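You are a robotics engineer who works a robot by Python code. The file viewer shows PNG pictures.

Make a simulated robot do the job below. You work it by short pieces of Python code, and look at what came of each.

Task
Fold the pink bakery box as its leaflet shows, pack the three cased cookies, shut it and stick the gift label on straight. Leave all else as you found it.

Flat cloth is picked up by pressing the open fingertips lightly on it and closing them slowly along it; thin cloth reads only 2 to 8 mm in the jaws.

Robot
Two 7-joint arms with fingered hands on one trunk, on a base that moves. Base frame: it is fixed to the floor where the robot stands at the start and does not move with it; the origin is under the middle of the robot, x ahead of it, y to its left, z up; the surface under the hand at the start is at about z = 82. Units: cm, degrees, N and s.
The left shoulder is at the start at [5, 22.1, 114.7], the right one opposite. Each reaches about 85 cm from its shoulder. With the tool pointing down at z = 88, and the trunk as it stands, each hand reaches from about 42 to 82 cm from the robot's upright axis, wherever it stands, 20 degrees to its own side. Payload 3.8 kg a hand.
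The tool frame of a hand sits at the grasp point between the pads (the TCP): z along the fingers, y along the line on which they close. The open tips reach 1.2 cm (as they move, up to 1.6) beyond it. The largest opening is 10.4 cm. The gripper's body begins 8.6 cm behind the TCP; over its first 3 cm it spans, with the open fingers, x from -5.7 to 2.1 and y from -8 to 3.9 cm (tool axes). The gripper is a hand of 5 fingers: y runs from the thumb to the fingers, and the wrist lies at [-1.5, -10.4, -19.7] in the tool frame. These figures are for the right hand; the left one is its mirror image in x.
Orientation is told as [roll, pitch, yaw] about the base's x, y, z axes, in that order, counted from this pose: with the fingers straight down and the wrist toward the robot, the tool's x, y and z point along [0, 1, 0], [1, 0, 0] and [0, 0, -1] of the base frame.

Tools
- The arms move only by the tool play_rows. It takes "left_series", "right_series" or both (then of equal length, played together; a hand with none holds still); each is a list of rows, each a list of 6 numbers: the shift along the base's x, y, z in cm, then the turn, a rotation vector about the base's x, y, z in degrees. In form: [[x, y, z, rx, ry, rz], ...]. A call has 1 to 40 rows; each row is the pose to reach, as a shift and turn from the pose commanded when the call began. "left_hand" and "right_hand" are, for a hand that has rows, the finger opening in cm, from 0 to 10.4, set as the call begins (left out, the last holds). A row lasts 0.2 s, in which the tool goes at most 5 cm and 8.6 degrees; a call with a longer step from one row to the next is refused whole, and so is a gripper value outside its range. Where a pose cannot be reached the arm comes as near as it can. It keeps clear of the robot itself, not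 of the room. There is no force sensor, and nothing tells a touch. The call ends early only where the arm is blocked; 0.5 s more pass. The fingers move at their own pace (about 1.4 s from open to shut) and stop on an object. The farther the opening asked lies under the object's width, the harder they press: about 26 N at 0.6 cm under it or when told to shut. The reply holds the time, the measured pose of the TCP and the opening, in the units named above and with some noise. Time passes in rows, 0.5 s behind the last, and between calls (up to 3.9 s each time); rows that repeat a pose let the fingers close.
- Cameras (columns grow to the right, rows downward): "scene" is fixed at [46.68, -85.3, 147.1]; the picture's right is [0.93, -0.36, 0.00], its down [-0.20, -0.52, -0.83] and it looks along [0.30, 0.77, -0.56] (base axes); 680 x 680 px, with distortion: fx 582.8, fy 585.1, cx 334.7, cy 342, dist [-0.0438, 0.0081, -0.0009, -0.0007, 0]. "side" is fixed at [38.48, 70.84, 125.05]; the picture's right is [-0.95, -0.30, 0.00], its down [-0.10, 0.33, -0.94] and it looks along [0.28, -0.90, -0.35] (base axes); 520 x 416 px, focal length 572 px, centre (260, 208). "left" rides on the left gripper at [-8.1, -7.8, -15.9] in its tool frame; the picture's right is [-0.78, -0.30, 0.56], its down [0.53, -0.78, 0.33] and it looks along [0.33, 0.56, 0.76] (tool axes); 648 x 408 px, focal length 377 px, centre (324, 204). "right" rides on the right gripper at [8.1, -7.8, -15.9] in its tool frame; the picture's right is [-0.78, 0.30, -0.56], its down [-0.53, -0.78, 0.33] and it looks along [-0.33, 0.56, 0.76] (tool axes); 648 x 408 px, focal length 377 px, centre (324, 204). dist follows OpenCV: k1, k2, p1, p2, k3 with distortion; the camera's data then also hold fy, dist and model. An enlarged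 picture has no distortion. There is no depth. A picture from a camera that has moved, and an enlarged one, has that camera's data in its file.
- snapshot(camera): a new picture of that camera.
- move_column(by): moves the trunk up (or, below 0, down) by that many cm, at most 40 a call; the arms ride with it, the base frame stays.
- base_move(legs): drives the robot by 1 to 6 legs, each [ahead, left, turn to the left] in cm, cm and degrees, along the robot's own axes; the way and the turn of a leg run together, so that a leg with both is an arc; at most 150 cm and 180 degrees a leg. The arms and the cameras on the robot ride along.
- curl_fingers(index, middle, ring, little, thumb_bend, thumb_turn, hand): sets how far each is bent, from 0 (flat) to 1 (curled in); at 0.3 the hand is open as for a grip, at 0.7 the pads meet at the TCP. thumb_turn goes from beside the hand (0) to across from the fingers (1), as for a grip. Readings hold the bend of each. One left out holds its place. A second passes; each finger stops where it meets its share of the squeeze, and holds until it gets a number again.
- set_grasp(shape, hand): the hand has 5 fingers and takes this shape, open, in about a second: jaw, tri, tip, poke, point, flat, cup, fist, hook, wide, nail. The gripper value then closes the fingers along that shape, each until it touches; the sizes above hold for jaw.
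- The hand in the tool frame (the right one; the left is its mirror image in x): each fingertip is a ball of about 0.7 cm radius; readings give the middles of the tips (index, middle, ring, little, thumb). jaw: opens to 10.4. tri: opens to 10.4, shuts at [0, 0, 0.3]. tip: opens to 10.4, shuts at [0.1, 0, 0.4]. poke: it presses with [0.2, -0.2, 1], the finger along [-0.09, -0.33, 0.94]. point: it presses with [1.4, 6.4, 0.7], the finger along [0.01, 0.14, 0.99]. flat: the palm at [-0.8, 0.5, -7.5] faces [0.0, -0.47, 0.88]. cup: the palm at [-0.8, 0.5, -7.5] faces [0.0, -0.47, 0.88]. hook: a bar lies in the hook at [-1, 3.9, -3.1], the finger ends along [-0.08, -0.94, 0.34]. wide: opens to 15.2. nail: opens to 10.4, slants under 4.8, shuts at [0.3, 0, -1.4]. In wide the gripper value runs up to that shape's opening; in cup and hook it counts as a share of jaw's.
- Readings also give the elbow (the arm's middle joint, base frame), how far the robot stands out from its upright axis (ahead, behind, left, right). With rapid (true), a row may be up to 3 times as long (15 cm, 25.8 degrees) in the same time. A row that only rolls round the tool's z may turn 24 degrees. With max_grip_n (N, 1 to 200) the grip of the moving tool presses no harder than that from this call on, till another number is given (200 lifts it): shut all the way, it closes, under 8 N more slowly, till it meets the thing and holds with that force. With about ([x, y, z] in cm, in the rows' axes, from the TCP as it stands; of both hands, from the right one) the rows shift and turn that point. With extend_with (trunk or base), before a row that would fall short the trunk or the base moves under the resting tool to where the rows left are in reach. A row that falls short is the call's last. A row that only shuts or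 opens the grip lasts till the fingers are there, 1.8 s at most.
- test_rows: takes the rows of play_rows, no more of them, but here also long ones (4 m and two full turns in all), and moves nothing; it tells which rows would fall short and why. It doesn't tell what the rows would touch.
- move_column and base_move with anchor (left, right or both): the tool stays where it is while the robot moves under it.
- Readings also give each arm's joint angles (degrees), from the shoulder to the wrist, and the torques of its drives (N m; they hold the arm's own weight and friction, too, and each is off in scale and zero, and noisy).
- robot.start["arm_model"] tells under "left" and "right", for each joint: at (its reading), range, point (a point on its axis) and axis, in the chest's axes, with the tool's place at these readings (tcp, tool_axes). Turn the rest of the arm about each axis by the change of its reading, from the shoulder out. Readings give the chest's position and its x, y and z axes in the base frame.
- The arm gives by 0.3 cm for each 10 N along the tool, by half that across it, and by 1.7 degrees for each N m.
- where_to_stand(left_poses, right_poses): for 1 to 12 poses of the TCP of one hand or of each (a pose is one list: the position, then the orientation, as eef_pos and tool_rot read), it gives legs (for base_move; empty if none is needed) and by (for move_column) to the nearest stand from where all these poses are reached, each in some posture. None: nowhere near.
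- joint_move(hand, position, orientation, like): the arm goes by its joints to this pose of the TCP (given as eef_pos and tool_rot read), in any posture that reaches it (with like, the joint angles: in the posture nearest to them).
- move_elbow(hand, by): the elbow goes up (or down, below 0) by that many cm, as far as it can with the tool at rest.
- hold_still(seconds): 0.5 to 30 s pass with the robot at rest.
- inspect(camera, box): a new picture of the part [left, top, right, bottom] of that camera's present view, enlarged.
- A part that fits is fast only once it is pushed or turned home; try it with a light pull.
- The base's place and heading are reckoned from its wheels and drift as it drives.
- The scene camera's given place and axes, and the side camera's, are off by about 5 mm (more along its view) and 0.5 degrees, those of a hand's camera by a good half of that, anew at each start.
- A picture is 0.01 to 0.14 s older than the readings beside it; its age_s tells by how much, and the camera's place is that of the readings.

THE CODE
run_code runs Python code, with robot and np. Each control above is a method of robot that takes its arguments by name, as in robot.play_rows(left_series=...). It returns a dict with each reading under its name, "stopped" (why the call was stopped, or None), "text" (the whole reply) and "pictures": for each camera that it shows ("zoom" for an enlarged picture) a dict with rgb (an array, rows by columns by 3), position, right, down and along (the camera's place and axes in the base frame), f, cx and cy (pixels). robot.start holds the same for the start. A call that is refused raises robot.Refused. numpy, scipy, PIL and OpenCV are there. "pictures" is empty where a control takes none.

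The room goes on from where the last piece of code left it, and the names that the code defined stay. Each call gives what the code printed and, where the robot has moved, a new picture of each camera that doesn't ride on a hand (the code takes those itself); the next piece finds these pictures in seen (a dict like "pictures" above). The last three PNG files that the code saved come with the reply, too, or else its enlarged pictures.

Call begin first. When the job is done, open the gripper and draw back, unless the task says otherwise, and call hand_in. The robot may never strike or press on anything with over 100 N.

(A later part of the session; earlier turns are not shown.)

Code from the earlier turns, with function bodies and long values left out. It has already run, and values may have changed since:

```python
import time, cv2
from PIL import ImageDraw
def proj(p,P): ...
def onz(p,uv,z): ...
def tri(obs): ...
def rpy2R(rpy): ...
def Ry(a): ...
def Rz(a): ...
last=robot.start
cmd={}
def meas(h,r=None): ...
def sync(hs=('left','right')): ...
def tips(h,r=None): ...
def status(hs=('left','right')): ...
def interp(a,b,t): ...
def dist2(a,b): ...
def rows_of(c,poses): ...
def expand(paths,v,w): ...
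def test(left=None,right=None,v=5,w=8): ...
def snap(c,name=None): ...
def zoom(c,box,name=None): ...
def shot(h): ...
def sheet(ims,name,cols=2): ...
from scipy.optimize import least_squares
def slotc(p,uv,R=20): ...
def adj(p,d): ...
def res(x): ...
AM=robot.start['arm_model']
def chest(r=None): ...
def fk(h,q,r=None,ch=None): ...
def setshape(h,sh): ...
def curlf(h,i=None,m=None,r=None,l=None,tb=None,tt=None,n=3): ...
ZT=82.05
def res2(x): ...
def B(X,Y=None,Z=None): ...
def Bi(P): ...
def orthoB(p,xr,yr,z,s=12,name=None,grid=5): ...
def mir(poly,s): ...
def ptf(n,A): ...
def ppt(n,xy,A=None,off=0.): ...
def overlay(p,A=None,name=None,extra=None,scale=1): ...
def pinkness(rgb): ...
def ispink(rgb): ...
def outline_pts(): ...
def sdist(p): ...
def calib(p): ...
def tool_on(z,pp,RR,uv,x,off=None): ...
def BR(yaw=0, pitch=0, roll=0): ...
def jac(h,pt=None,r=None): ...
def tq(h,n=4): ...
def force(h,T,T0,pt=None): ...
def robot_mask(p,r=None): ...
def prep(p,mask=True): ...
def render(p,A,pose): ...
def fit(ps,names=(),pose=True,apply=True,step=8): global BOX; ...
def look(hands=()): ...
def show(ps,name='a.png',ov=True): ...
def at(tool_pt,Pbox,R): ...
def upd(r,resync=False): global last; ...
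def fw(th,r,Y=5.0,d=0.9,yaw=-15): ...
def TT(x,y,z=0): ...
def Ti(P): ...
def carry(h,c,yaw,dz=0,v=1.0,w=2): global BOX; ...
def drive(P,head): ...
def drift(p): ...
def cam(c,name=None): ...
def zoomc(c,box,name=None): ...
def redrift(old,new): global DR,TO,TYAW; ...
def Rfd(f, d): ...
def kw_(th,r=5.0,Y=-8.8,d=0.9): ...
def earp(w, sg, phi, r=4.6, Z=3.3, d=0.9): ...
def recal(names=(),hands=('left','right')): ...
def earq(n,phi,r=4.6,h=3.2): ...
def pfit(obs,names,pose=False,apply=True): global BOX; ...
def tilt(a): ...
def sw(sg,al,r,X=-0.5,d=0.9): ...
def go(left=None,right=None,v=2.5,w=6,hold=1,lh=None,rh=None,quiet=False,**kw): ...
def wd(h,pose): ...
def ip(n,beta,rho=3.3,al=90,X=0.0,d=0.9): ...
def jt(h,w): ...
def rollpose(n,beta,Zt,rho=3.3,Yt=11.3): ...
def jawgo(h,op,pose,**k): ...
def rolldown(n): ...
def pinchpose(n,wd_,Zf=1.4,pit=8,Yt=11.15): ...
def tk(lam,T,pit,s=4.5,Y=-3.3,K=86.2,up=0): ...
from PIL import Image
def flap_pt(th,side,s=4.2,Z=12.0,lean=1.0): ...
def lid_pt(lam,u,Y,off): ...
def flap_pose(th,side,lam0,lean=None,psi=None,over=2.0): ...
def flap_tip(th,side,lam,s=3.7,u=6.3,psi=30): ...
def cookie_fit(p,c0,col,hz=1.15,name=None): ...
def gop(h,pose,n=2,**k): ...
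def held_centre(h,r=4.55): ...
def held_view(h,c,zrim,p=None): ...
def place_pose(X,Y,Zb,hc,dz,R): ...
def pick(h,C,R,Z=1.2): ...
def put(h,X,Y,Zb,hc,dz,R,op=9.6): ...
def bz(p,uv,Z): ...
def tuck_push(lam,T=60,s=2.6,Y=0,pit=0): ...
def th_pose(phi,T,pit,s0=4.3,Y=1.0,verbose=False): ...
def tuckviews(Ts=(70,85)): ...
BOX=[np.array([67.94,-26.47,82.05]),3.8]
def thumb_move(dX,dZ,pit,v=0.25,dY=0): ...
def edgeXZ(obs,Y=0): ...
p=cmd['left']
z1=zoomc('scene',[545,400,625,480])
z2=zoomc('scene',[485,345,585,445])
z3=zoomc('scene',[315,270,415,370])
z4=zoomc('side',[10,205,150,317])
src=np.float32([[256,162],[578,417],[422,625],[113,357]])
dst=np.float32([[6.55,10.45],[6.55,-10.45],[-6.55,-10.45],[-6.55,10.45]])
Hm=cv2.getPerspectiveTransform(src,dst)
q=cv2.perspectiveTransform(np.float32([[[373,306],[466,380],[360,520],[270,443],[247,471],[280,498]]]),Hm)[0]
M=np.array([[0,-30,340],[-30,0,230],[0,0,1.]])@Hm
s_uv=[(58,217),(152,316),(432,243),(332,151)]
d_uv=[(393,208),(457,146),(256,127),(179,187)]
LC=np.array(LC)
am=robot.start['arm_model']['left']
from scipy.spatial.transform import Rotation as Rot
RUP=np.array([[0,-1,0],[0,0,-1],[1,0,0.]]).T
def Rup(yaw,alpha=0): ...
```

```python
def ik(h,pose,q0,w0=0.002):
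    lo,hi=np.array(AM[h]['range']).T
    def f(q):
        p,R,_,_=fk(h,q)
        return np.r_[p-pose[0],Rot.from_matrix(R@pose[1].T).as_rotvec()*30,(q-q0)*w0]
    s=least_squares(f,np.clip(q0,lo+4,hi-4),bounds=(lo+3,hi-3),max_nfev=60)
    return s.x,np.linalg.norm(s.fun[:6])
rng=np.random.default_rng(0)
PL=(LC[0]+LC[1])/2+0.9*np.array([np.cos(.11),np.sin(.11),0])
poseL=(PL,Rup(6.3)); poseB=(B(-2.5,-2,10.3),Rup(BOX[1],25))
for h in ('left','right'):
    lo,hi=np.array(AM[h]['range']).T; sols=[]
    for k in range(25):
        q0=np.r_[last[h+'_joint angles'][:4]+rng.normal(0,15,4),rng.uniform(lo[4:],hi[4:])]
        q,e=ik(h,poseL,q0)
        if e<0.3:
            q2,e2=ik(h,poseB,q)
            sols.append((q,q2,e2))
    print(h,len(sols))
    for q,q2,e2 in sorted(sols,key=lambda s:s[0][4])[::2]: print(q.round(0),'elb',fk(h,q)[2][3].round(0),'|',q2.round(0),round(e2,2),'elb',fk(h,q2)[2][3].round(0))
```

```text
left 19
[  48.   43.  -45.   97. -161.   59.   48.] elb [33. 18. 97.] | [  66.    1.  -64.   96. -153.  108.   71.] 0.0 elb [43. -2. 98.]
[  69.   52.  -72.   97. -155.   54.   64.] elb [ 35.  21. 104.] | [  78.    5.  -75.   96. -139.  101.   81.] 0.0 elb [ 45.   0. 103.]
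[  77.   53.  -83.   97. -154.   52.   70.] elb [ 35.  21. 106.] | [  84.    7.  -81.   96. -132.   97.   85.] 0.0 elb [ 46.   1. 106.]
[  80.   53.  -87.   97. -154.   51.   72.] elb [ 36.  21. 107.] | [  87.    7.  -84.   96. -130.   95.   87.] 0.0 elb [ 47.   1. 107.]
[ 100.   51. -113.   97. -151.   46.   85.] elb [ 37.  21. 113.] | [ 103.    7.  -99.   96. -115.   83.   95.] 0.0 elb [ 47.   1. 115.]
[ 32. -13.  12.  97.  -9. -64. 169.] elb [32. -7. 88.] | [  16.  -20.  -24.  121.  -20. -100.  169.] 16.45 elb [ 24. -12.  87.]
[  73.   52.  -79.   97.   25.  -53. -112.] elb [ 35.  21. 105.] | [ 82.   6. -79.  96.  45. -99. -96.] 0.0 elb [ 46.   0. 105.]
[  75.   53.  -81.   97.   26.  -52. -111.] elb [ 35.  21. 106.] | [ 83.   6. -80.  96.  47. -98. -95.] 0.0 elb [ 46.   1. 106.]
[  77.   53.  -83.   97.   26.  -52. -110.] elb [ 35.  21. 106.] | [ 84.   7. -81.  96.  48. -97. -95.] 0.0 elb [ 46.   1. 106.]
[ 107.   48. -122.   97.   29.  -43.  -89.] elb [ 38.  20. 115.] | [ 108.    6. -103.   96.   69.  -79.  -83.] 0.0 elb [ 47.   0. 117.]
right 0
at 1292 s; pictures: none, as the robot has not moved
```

```python
go(right=[(np.array([55,-60,102.]),rpy2R([0,0,10])),(np.array([46,-72,97.]),rpy2R([0,0,-15]))],v=2.5,w=6,quiet=True)
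setshape('left','tri')
go(left=(np.array([64,-4,106.]),cmd['left'][1]),lh=3.0,v=2.5,hold=3,quiet=True)
stage=(np.array([72,2,104.]),Rup(6.3))
q0=np.array(last['left_joint angles']); q1,e=ik('left',stage,np.array([85,53,-75,105,26,-52,-111.])); print(q1.round(0),e)
path=[]
for s in np.linspace(0,1,13)[1:]:
    p,R,pts,_=fk('left',q0+(q1-q0)*s); p=cmd['left'][0]*(1-s)+stage[0]*s; path.append((p,R))
    print(round(s,2),p.round(0),'wrist',(p+R@[1.5,-10.4,-19.7]).round(0),'cam',(p+R@[-8.1,-7.8,-15.9]).round(0),'wd',wd('left',(p,R)))
path[-1]=stage
print(test(left=path))
```

```text
[  87.   63.  -75.  124.   40.  -73. -112.] 0.00036387409556995216
0.08 [ 65.  -4. 106.] wrist [ 57.   3. 126.] cam [ 52.  -5. 120.] wd 40.8
0.17 [ 65.  -3. 106.] wrist [ 56.   1. 126.] cam [ 51.  -5. 119.] wd 40.3
0.25 [ 66.  -2. 106.] wrist [ 56.  -0. 125.] cam [ 51.  -4. 117.] wd 39.7
0.33 [ 67.  -2. 105.] wrist [ 55.  -1. 125.] cam [ 50.  -4. 116.] wd 39.1
0.42 [ 67.  -2. 105.] wrist [ 55.  -2. 124.] cam [ 50.  -2. 114.] wd 38.3
0.5 [ 68.  -1. 105.] wrist [ 54.  -3. 123.] cam [ 50.  -1. 113.] wd 37.6
0.58 [ 69.  -1. 105.] wrist [ 54.  -3. 121.] cam [ 51.   1. 112.] wd 36.9
0.67 [ 69.  -0. 105.] wrist [ 54.  -3. 120.] cam [ 51.   2. 111.] wd 36.2
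0.75 [ 70.   0. 104.] wrist [ 53.  -3. 119.] cam [ 52.   4. 111.] wd 35.6
0.83 [ 71.   1. 104.] wrist [ 53.  -3. 117.] cam [ 53.   6. 111.] wd 35.1
0.92 [ 71.   1. 104.] wrist [ 53.  -2. 116.] cam [ 54.   7. 111.] wd 34.7
1.0 [ 72.   2. 104.] wrist [ 53.  -2. 114.] cam [ 55.   8. 112.] wd 34.5
every row is in reach
left fingertips at the last pose, as now bent (base frame): [[72.2, 2.9, 102.1], [72.4, 1.2, 102.0], [66.7, -1.1, 104.7], [66.1, -2.2, 104.8], [72.1, 2.1, 105.7]]
at 1302 s; pictures: scene, side
```

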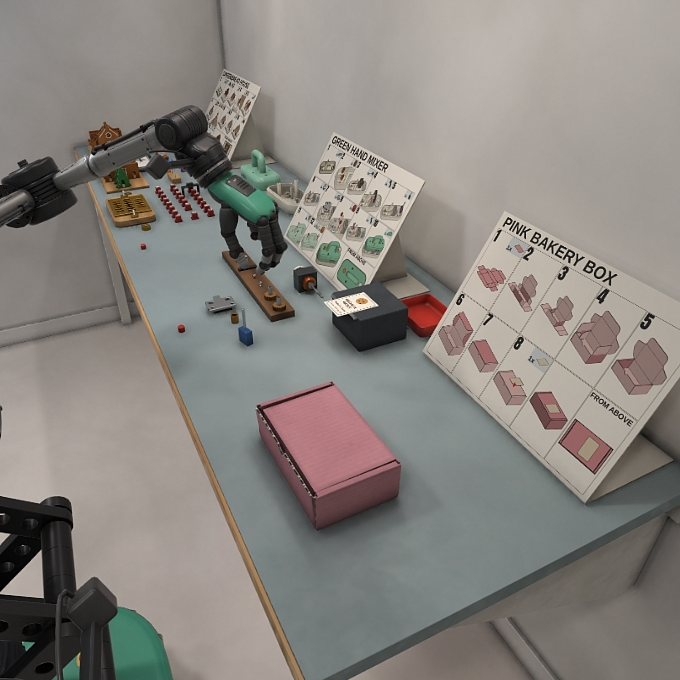

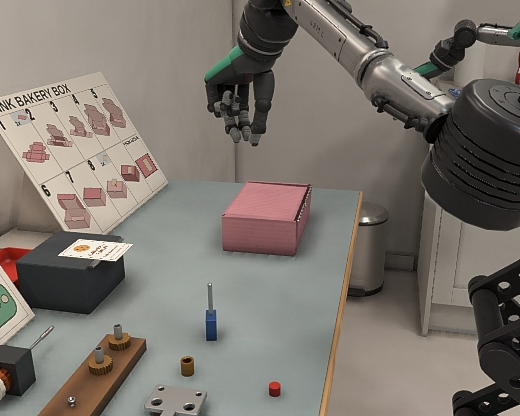

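```python
SBX=[245,365,415,535]; DBX=[205,165,330,265]
refS=zoomc('scene',SBX); refD=zoomc('side',DBX)
go(left=path,v=2.5,w=5,hold=2)
fw=np.array([np.cos(.11),np.sin(.11),0]); LF=(LC[0]+LC[1])/2
go(left=[(LF-5*fw+[0,0,6],Rup(6.3)),(LF-4*fw+[0,0,1.5],Rup(6.3))],v=1.5,hold=2)
print(last['left_fingertips'],np.array(tips('left')).round(2),last['left_elbow'])
pl=cam('left'); z3=zoomc('scene',[215,235,415,395]); z4=zoomc('side',[40,180,260,356])
I=Image.fromarray(pl['rgb']); d=ImageDraw.Draw(I); uv=proj(pl,LC); d.line([tuple(x) for x in np.vstack([uv,uv[:1]])],fill=(0,255,255))
sheet([z3,z4,I,refS],'a.png')
```

```text
left pos [ 72.04   1.96 103.97] rpy [  18.4   89.8 -155.1] err [ 0.04 -0.04 -0.03] [-0.1  0.2  0.2] w 3.09 q [ 100.   64.  -88.  124.   42.  -71. -108.]
left pos [75.72  4.75 91.12] rpy [  33.2   89.8 -140.2] err [-0.23 -0.01 -0.04] [-0.1  0.2  0.3] w 3.1 q [  86.   60.  -94.  110.   25.  -55. -101.]
[[-0.91, 2.21, 0.38], [0.93, 2.22, 0.41], [2.49, -0.71, -5.49], [3.62, -0.75, -6.19], [0.05, -2.27, 0.28]] [[75.99  5.69 88.91]
 [76.23  3.87 88.9 ]
 [70.55  1.65 91.85]
 [69.99  0.44 91.89]
 [76.01  4.74 93.39]] [33.42, 23.26, 109.41]
at 1312 s; pictures: scene, side, a.png
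```

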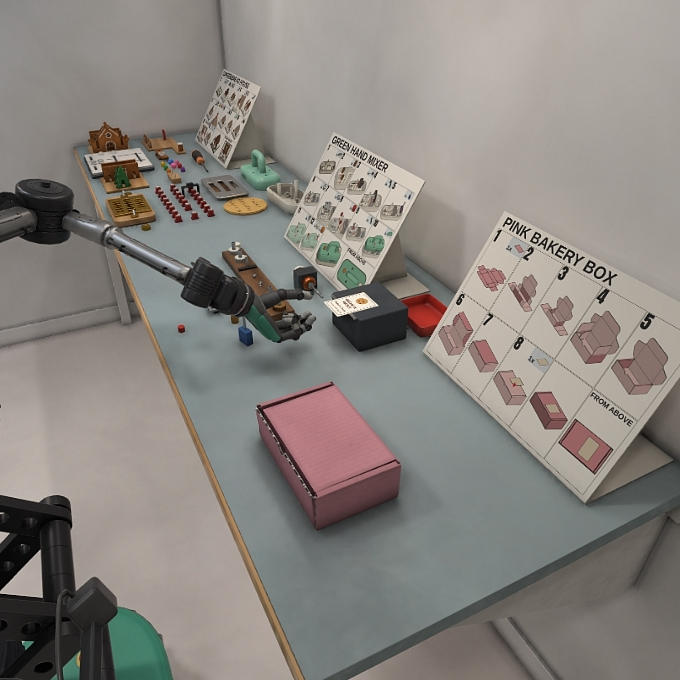

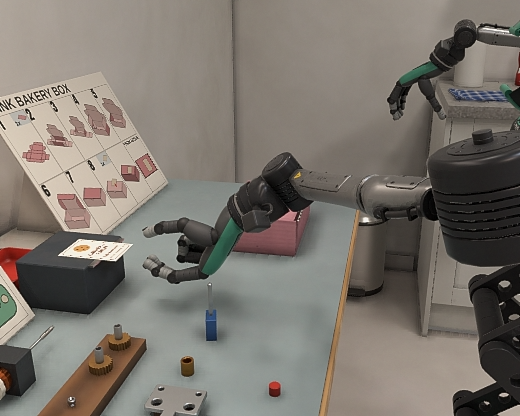

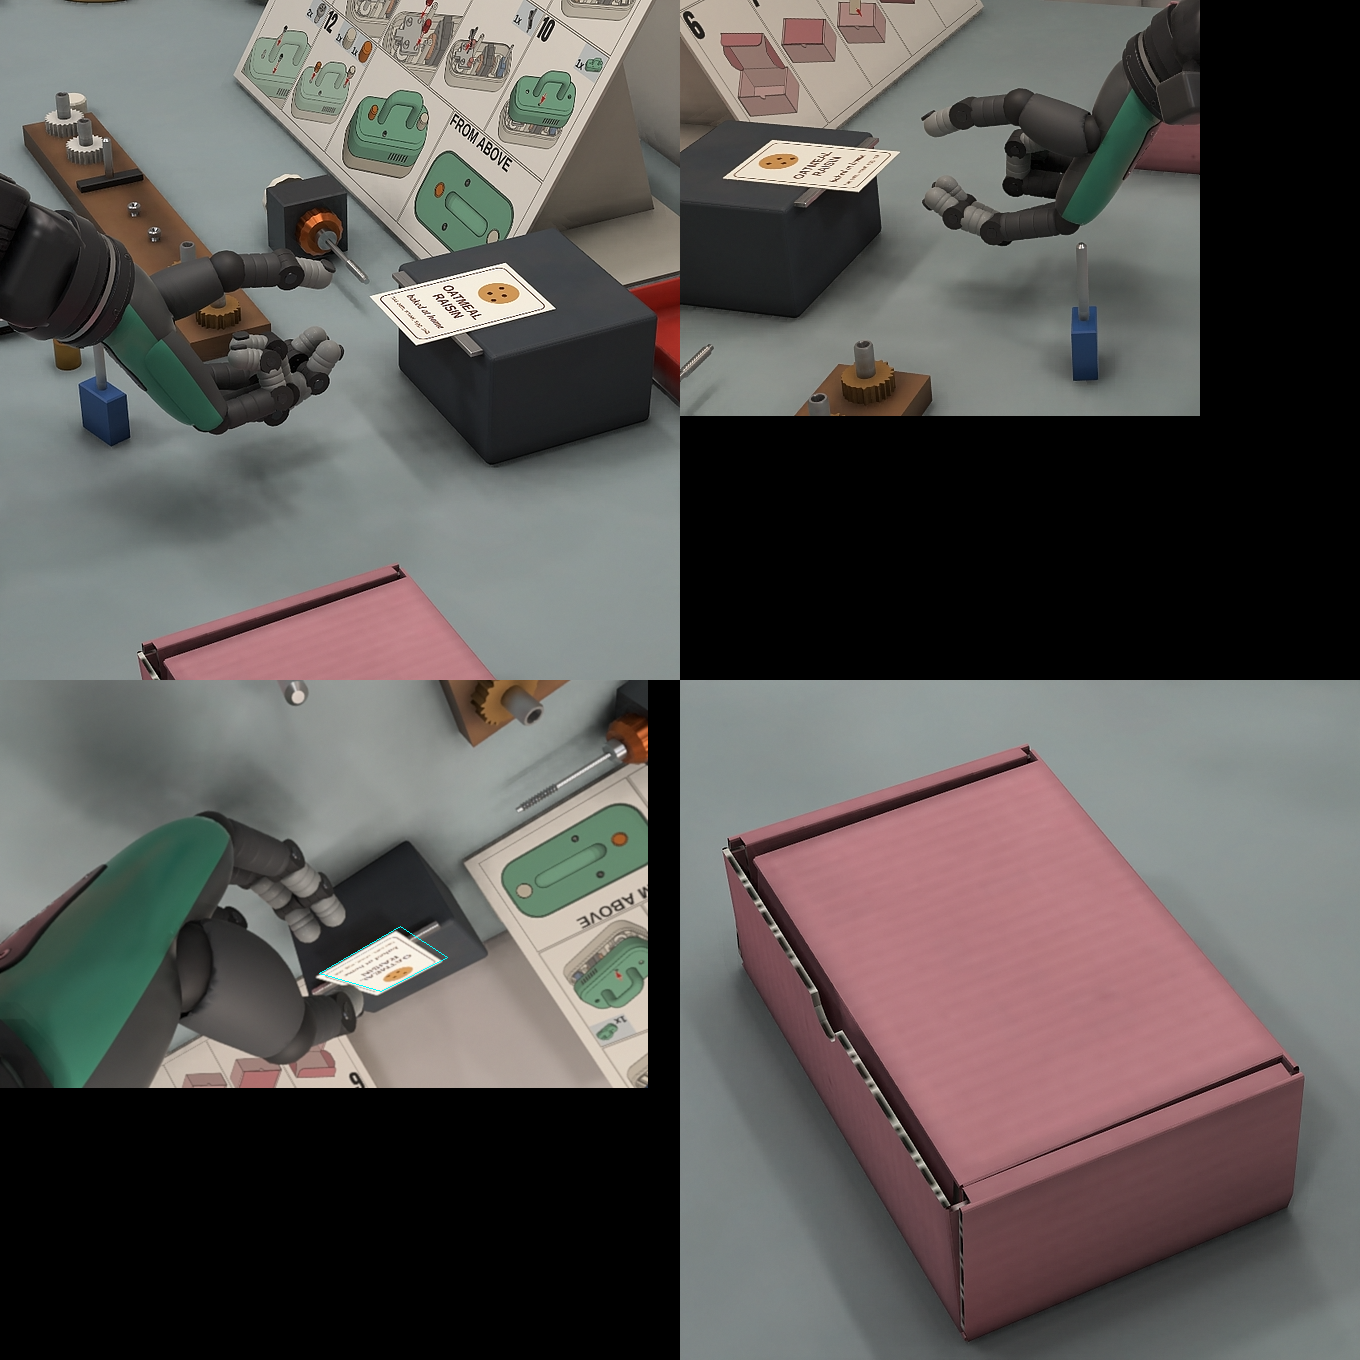

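```python
za=zoomc('scene',[285,280,345,340]); zb=zoomc('side',[110,215,190,279])
T=np.array(tips('left'))[[0,1,4]]
ims=[]
for p in (za,zb):
    I=Image.fromarray(p['rgb']); d=ImageDraw.Draw(I)
    for P in T:
        u,v=proj(p,P)[0]; r=0.7*p['f']/((P-p['position'])@np.array(p['along'])); d.ellipse([u-r,v-r,u+r,v+r],outline=(255,255,0))
    uv=proj(p,LC); d.line([tuple(x) for x in np.vstack([uv,uv[:1]])],fill=(0,255,255)); ims.append(I)
sheet(ims,'a.png')
```

```text
at 1312 s; pictures: a.png
```

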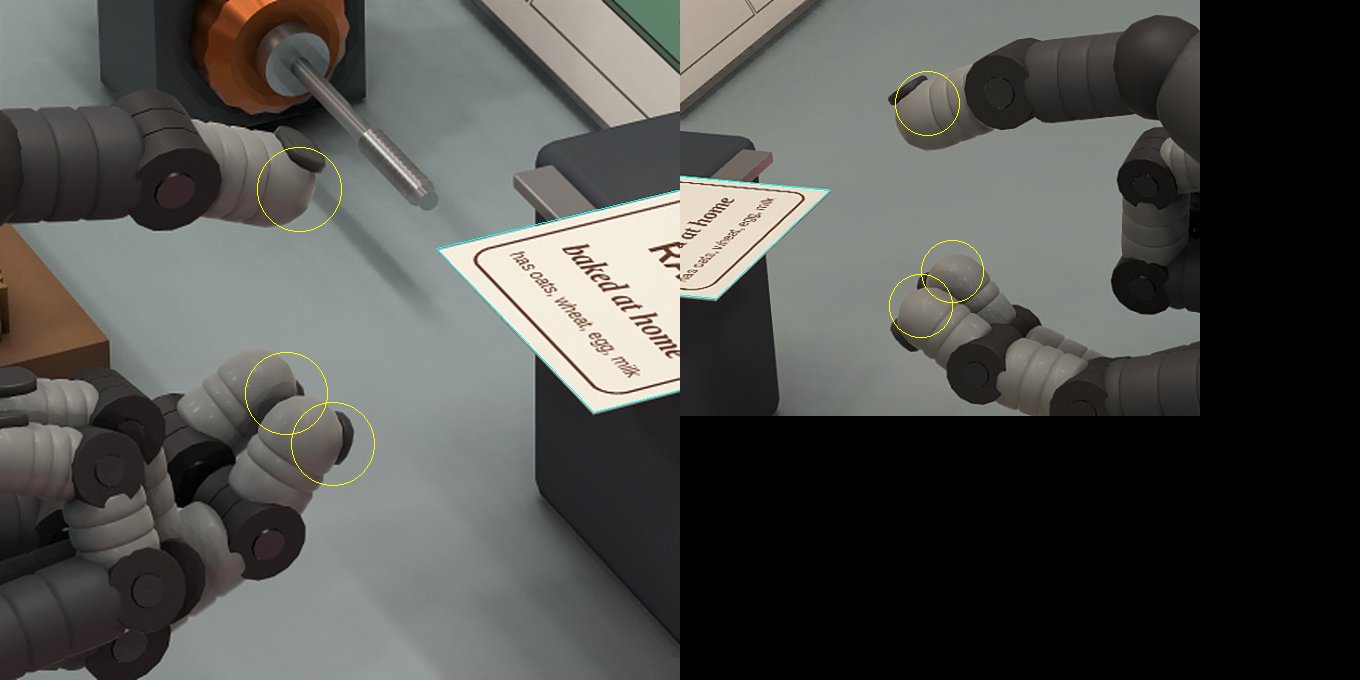

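```python
OFF=np.array([0.29,-0.55,0.14]); RL=Rup(6.3)
go(left=(LF+OFF-2.5*fw,RL),v=0.8,quiet=True)
gop('left',(LF+OFF+0.6*fw,RL),v=0.5,n=2)
za=zoomc('scene',[295,275,365,345]); zb=zoomc('side',[85,215,175,287]); pl=zoomc('left',[250,190,470,330])
sheet([za,zb,pl],'a.png'); print(np.array(tips('left')).round(2)[[0,1,4]])
```

```text
left at [80.85  4.66 89.78] want [80.81  4.72 89.8 ]
[[81.11  5.6  87.57]
 [81.35  3.78 87.56]
 [81.14  4.65 92.05]]
at 1316 s; pictures: scene, side, a.png
```

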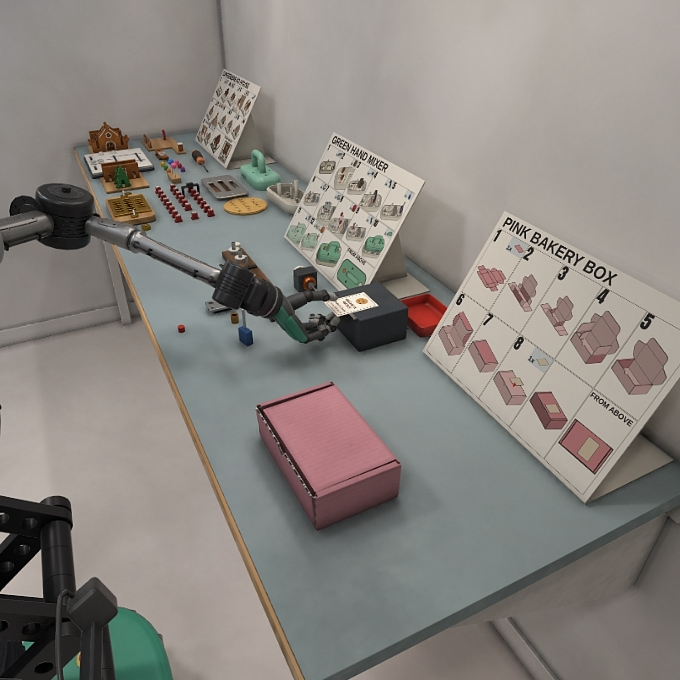

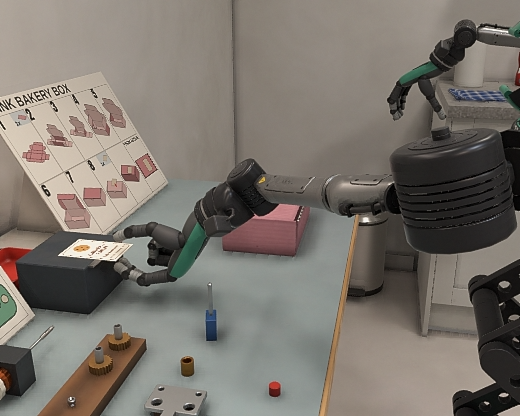

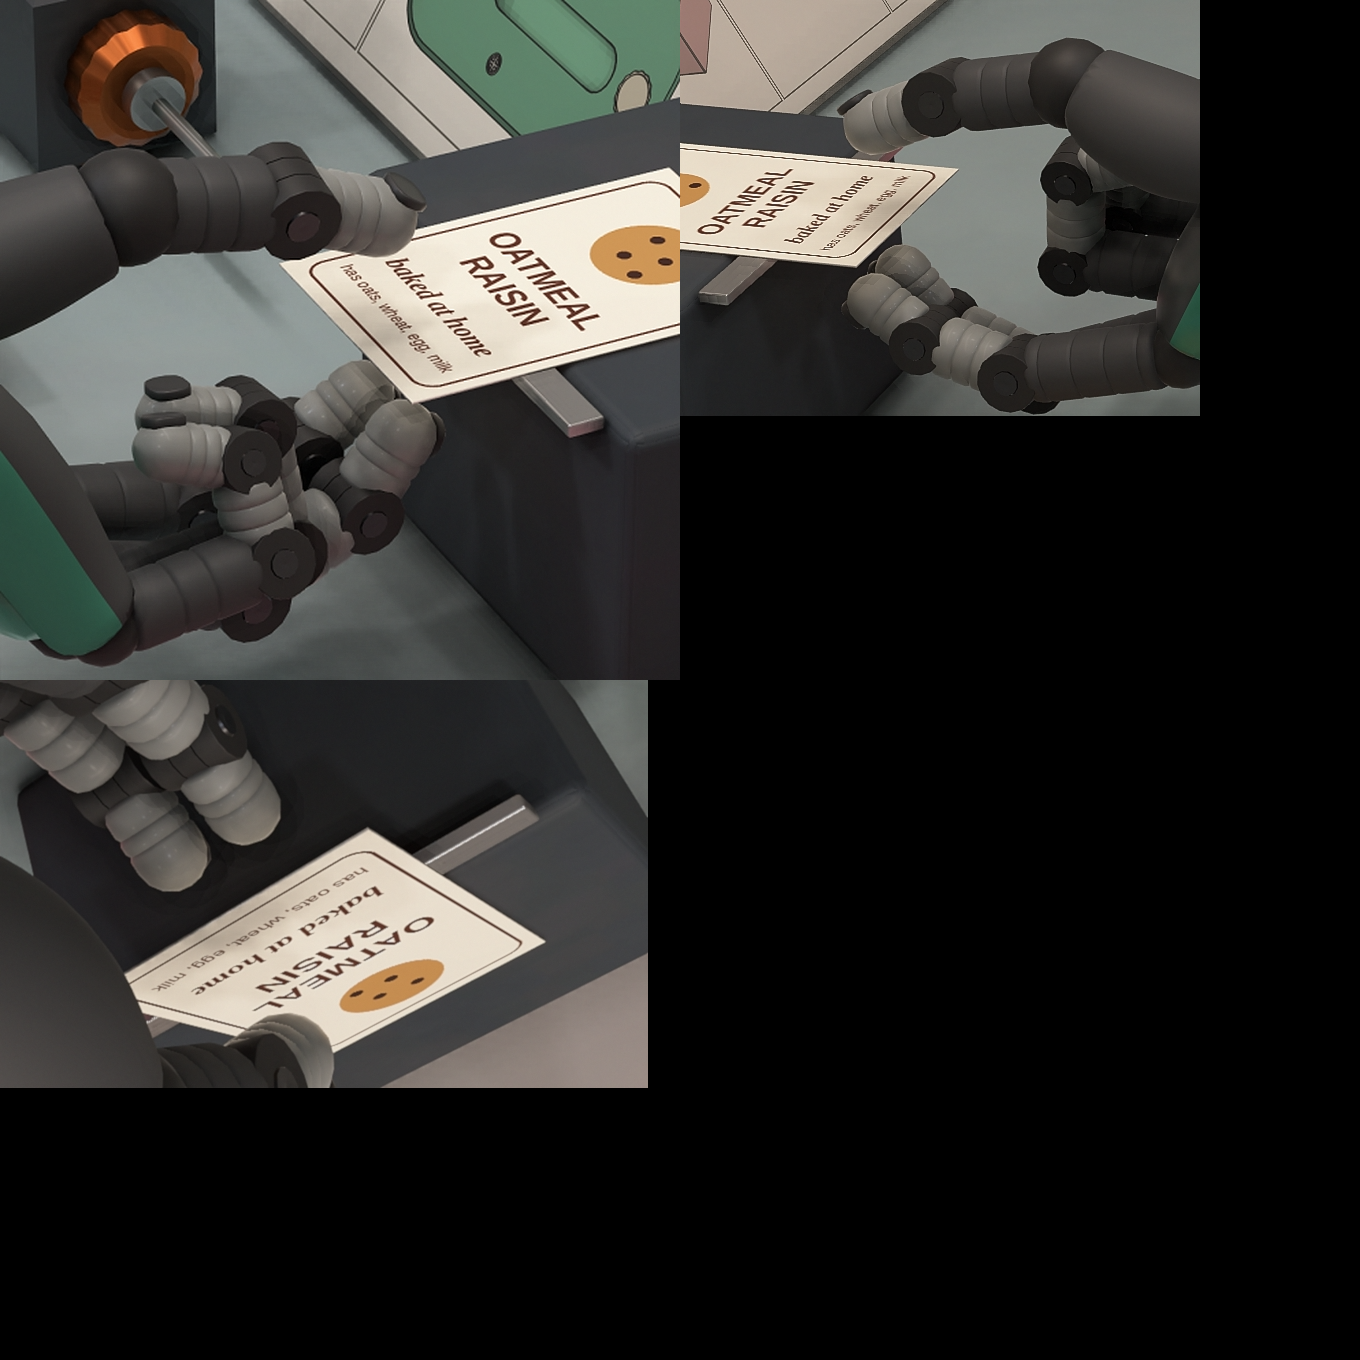

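```python
go(left=cmd['left'],lh=1.0,max_grip_n=7,hold=5,quiet=True)
print(last['left_fingertips'])
zb0=zoomc('side',[50,215,170,311])
go(left=cmd['left'],lh=0,max_grip_n=7,hold=8)
print(last['left_fingertips'])
za=zoomc('scene',[305,270,385,350]); zb=zoomc('side',[50,215,170,311]); pl=zoomc('left',[250,190,470,330])
sheet([za,zb,pl,zb0],'a.png')
```

```text
[[-0.92, 1.2, 0.39], [0.83, 1.22, 0.4], [2.49, -0.71, -5.49], [3.62, -0.75, -6.19], [0.01, -1.31, 0.27]]
left pos [80.84  4.65 89.78] rpy [  32.9   89.7 -140.5] err [0.   0.03 0.04] [-0.2  0.2  0.3] w 0.03 q [  87.   52.  -96.   97.   27.  -50. -103.]
[[-0.9, 0.36, 0.39], [0.9, 0.65, 0.41], [2.52, -0.66, -6.54], [3.76, -0.56, -6.99], [0.04, -0.65, 0.3]]
at 1321 s; pictures: scene, side, a.png
```

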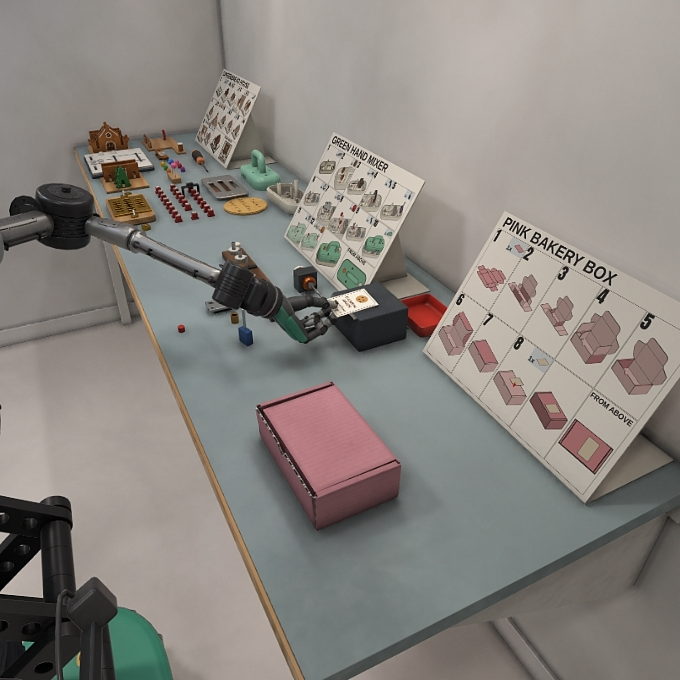

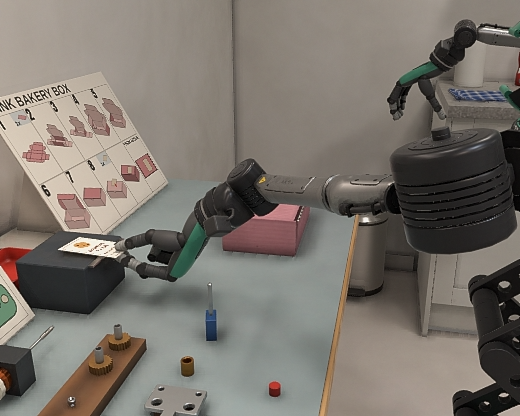

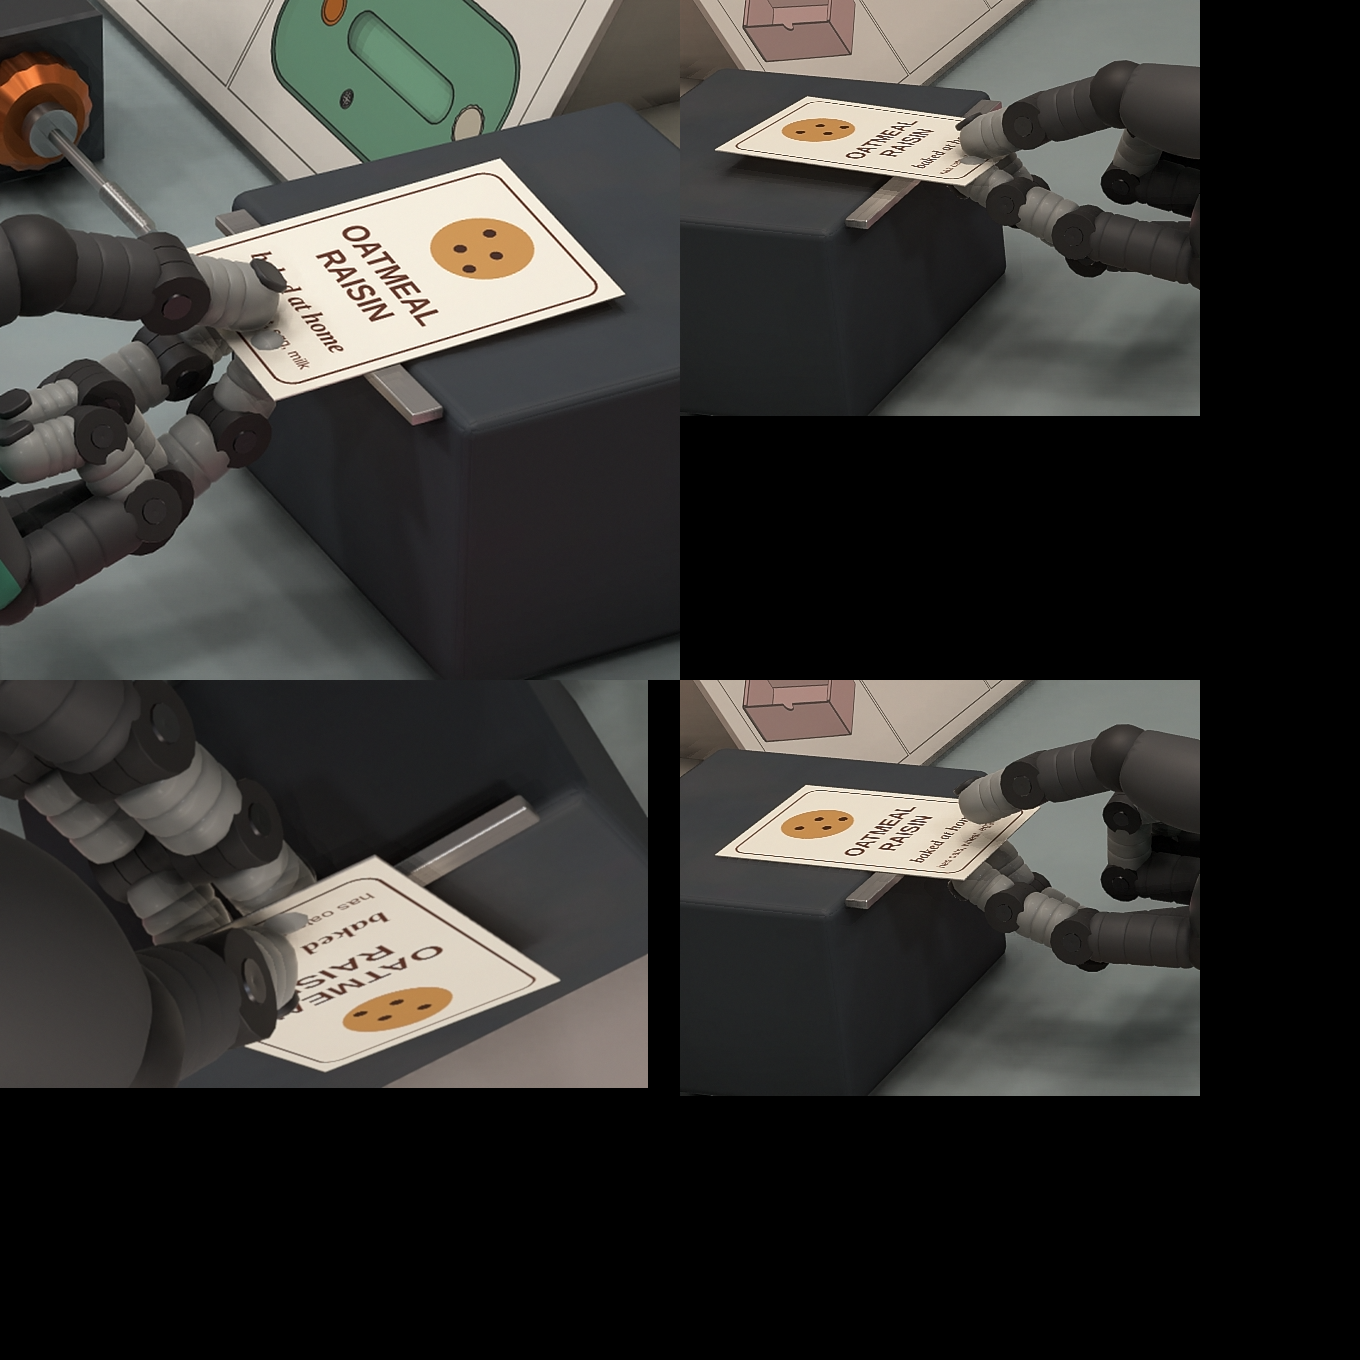

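```python
p=cmd['left']
go(left=[(p[0]+[-0.5,0,1.5],RL),(p[0]+[-3,-1,6],RL)],v=0.6,quiet=True)
print(last['left_fingertips'])
go(left=[(np.array([72,-10,99.]),Rup(6.3,10)),(B(-2.8,-2,15),Rup(BOX[1]+1,27))],v=1.5,w=3,hold=3)
print(last['left_fingertips'])
za=zoomc('scene',SBX); zb=zoomc('side',[195,140,345,260]); pl=zoomc('left',[250,170,490,330])
sheet([za,zb,pl],'a.png')
```

```text
[[-0.87, 0.36, 0.31], [0.9, 0.65, 0.41], [2.53, -0.41, -6.51], [3.79, -0.63, -7.1], [0.04, -0.65, 0.3]]
left pos [ 65.5  -28.77  96.98] rpy [  -0.5   63.1 -174.2] err [-0.   -0.06 -0.07] [ 0.2 -0.1  0.1] w 0.03 q [ 97.   7. -85.  95.  62. -95. -91.]
[[-0.83, 0.47, 0.39], [0.84, 0.58, 0.31], [2.53, -0.41, -6.51], [3.79, -0.63, -7.1], [0.04, -0.65, 0.3]]
at 1329 s; pictures: scene, side, a.png
```

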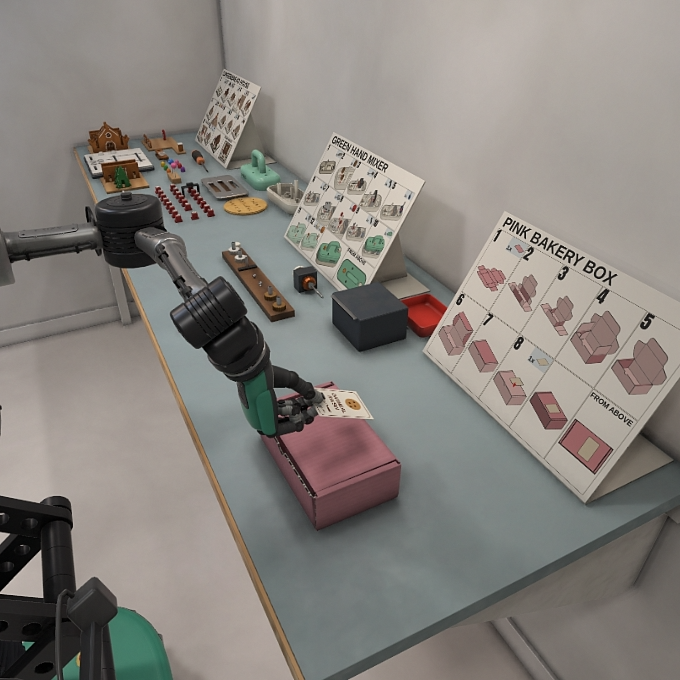

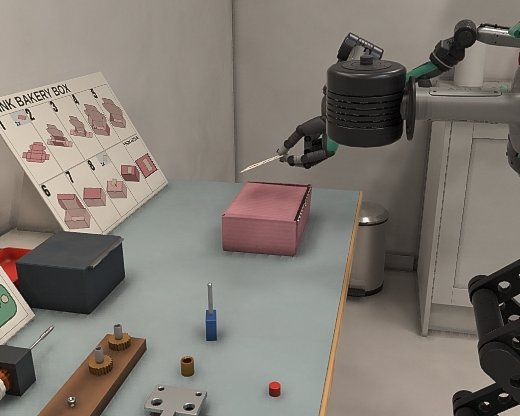

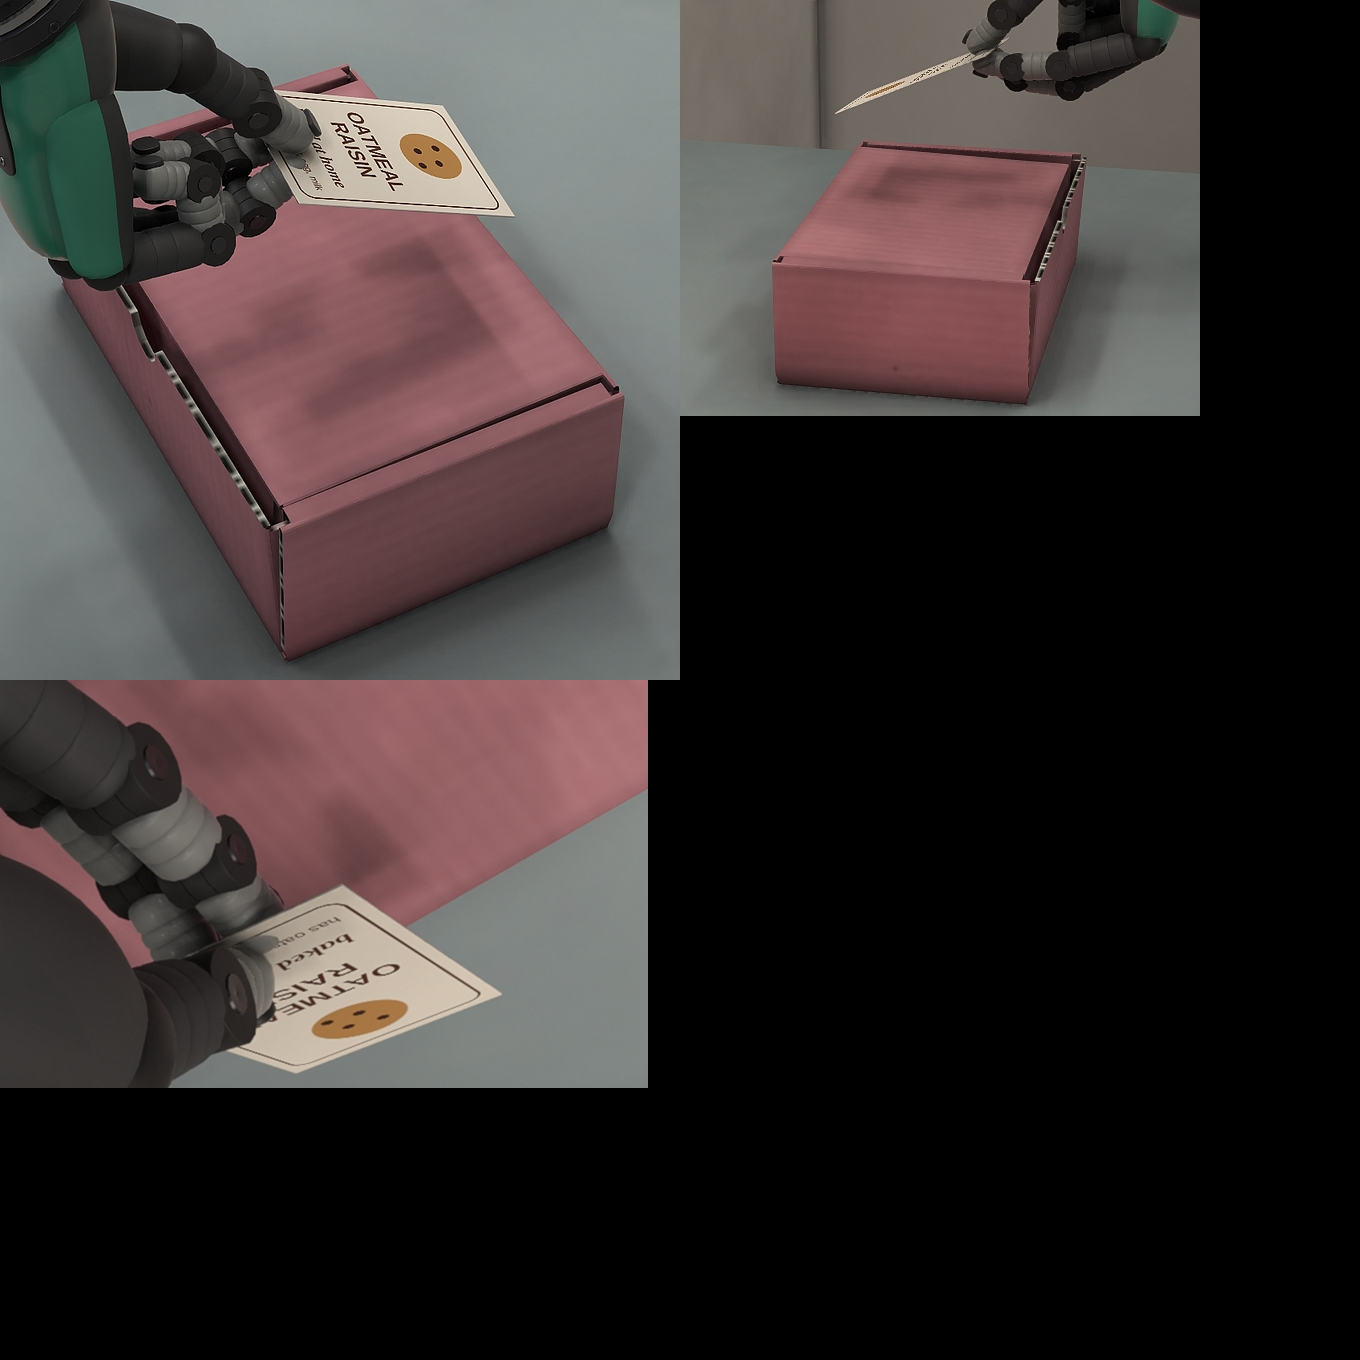

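```python
from scipy.ndimage import map_coordinates, gaussian_filter
LQ=np.array([[-4.5,3,0],[-4.5,-3,0],[4.5,-3,0],[4.5,3,0.]])
def lab_pts(x): return x[:3]+LQ@Rot.from_euler('xyz',x[3:],degrees=True).as_matrix().T
def lab_edges(p,x,win):
    g=gaussian_filter(p['rgb'][...,1].astype(float)+0.5*p['rgb'][...,0],0.8)
    uv=proj(p,B(lab_pts(x))); c=uv.mean(0); out=[]
    for i in range(4):
        a,b=uv[i],uv[(i+1)%4]; t=(b-a)/np.linalg.norm(b-a); n=np.array([t[1],-t[0]]); n*=np.sign(n@((a+b)/2-c))
        for s in np.linspace(0.06,0.94,25):
            q=a+(b-a)*s; d=np.arange(-win,win+0.01,0.25); P=q+d[:,None]*n
            if P.min()<2 or P[:,0].max()>g.shape[1]-3 or P[:,1].max()>g.shape[0]-3: continue
            v=map_coordinates(g,[P[:,1]-0.5,P[:,0]-0.5],order=1)
            br=np.nonzero(v>262)[0]
            if len(br)==0 or br[-1]>len(d)-12: continue
            k0=br[-1]; dv=np.gradient(v); lo=max(0,k0-8); k=lo+np.argmin(dv[lo:k0+9])
            if -dv[k]>3: out.append((i,P[k]))
    return out
def lab_fit(ps,x0,wins=(25,8,4),free=None):
    x=np.array(x0,float)
    for win in wins:
        E=[lab_edges(p,x,win) for p in ps]
        def f(x):
            r=[]
            for p,e in zip(ps,E):
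                uv=proj(p,B(lab_pts(x)))
                for i,q in e:
                    a,b=uv[i],uv[(i+1)%4]; t=(b-a)/np.linalg.norm(b-a); r.append(t[0]*(q[1]-a[1])-t[1]*(q[0]-a[0]))
            return np.array(r)
        s=least_squares(f,x,loss='cauchy',f_scale=max(0.7,win/8)); x=s.x
    print('label',x.round(2),'n',[len(e) for e in E],'med',np.median(np.abs(s.fun)).round(2)); return x
def lab_ov(p,x):
    I=Image.fromarray(p['rgb']); d=ImageDraw.Draw(I,'RGBA'); uv=proj(p,B(lab_pts(x))); d.line([tuple(q) for q in np.vstack([uv,uv[:1]])-0.5],fill=(0,200,255,200)); return I
za=zoomc('scene',[300,365,390,455]); zb=zoomc('side',[225,130,305,194])
z_a=zoomc('scene',SBX); z_b=zoomc('side',[195,140,345,260])
obs=[(z_a,1,(298,203)),(z_a,2,(515,216)),(z_a,3,(443,105)),(z_b,3,(156,113)),(z_b,2,(178,92))]
s=least_squares(lambda x:np.concatenate([proj(p,B(lab_pts(x)))[i]-uv for p,i,uv in obs]),[1,-2,13,0,22,0]); print(s.x.round(2),s.fun.round(1))
xl=lab_fit([za,zb],s.x)
oa=orthoB(refS,(-9,9),(-12,12),6.9,s=28,grid=2); ob=orthoB(refD,(-9,9),(-12,12),6.9,s=28,grid=2)
sheet([lab_ov(za,xl),lab_ov(zb,xl),oa,ob],'a.png')
```

```text
[ 1.14 -1.77 13.35  4.93 23.59  0.64] [ 1.3  0.7  0.6 -1.9 -0.5 -0.2 -3.   1.1  6.1  0.5]
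label [ 1.13 -1.79 13.36  5.47 24.12  0.42] n [75, 63] med 0.25
at 1329 s; pictures: a.png
```

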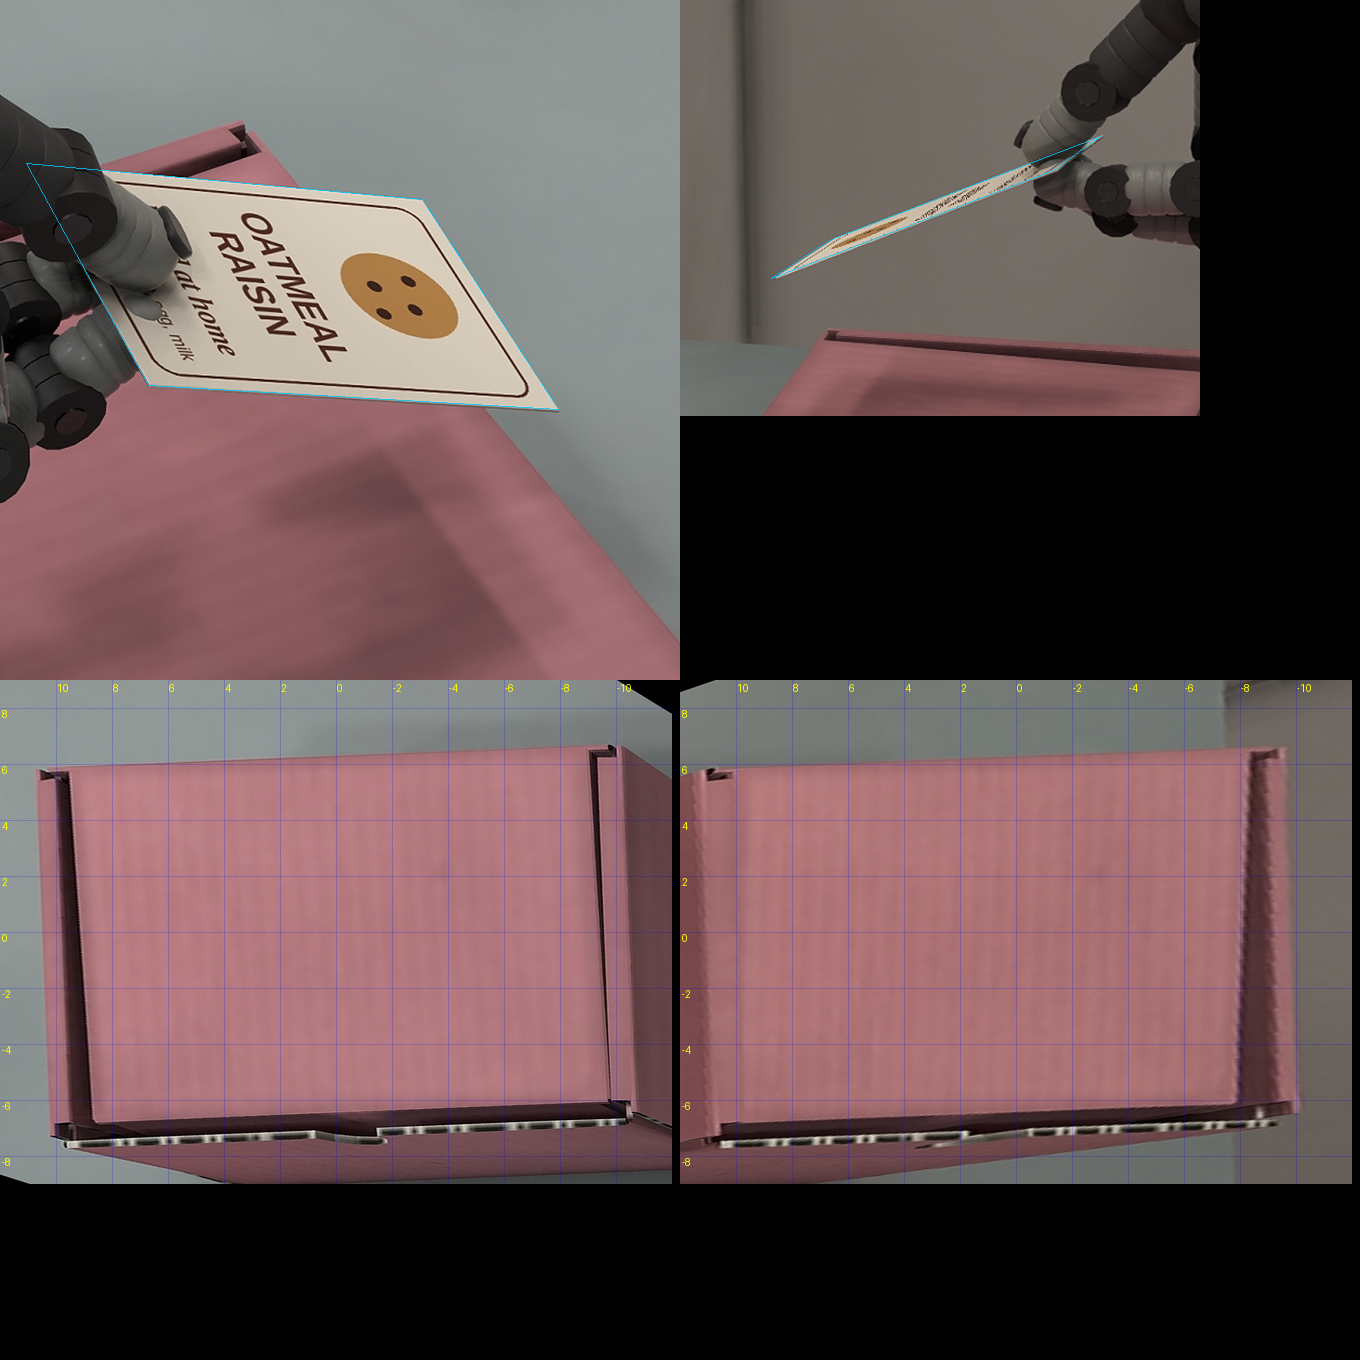

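```python
def o2w(u,v): return B(9-(v-680)/28,12-u/28,6.9)
def tri_o(a,b):
    X,e=tri([(refS,proj(refS,o2w(*a))[0]),(refD,proj(refD,o2w(b[0]-680,b[1]))[0])]); return X,e
pts={}
for n,a,b in (('lidBR',(590,757),(1251,753)),('lidFR',(611,1101),(1237,1103)),('FwR',(627,1122),(1278,1124)),('FwL',(64,1144),(718,1145)),('wBR',(620,746),(1286,748)),('wBL',(38,771),(700,771))):
    X,e=tri_o(a,b); pts[n]=X; print(n,Bi(X).round(2),np.round(e,1))
def on_plane(u,v,Z): return onz(refS,proj(refS,o2w(u,v)),ZT+Z)[0]
zB=Bi(pts['lidBR'])[2]; zF=Bi(pts['lidFR'])[2]
pts['lidBL']=on_plane(69,779,zB); pts['lidFL']=on_plane(93,1122,zF)
for n in ('lidBL','lidFL'): print(n,Bi(pts[n]).round(2))
def ang(a,b): d=pts[a]-pts[b]; return np.degrees(np.arctan2(d[1],d[0]))
ys=[ang('lidBL','lidBR')-90,ang('lidFL','lidFR')-90,ang('FwL','FwR')-90,ang('wBL','wBR')-90,ang('lidBR','lidFR'),ang('lidBL','lidFL')]; print(np.round(ys,2))
```

```text
lidBR [ 6.45 -8.87  6.7 ] [2.3 1.7]
lidFR [-5.87 -9.41  6.39] [0.1 0.1]
FwR [ -6.72 -10.18   6.63] [0.6 0.3]
FwL [-7.5  10.01  6.64] [0.1 0.1]
wBR [  6.69 -10.05   6.77] [0.5 0.3]
wBL [ 5.87 10.87  6.72] [0.4 0.5]
lidBL [5.57 9.76 6.7 ]
lidFL [-6.62  9.25  6.39]
[7.84 7.45 7.35 7.4  7.66 7.55]
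at 1329 s; pictures: none, as the robot has not moved
```

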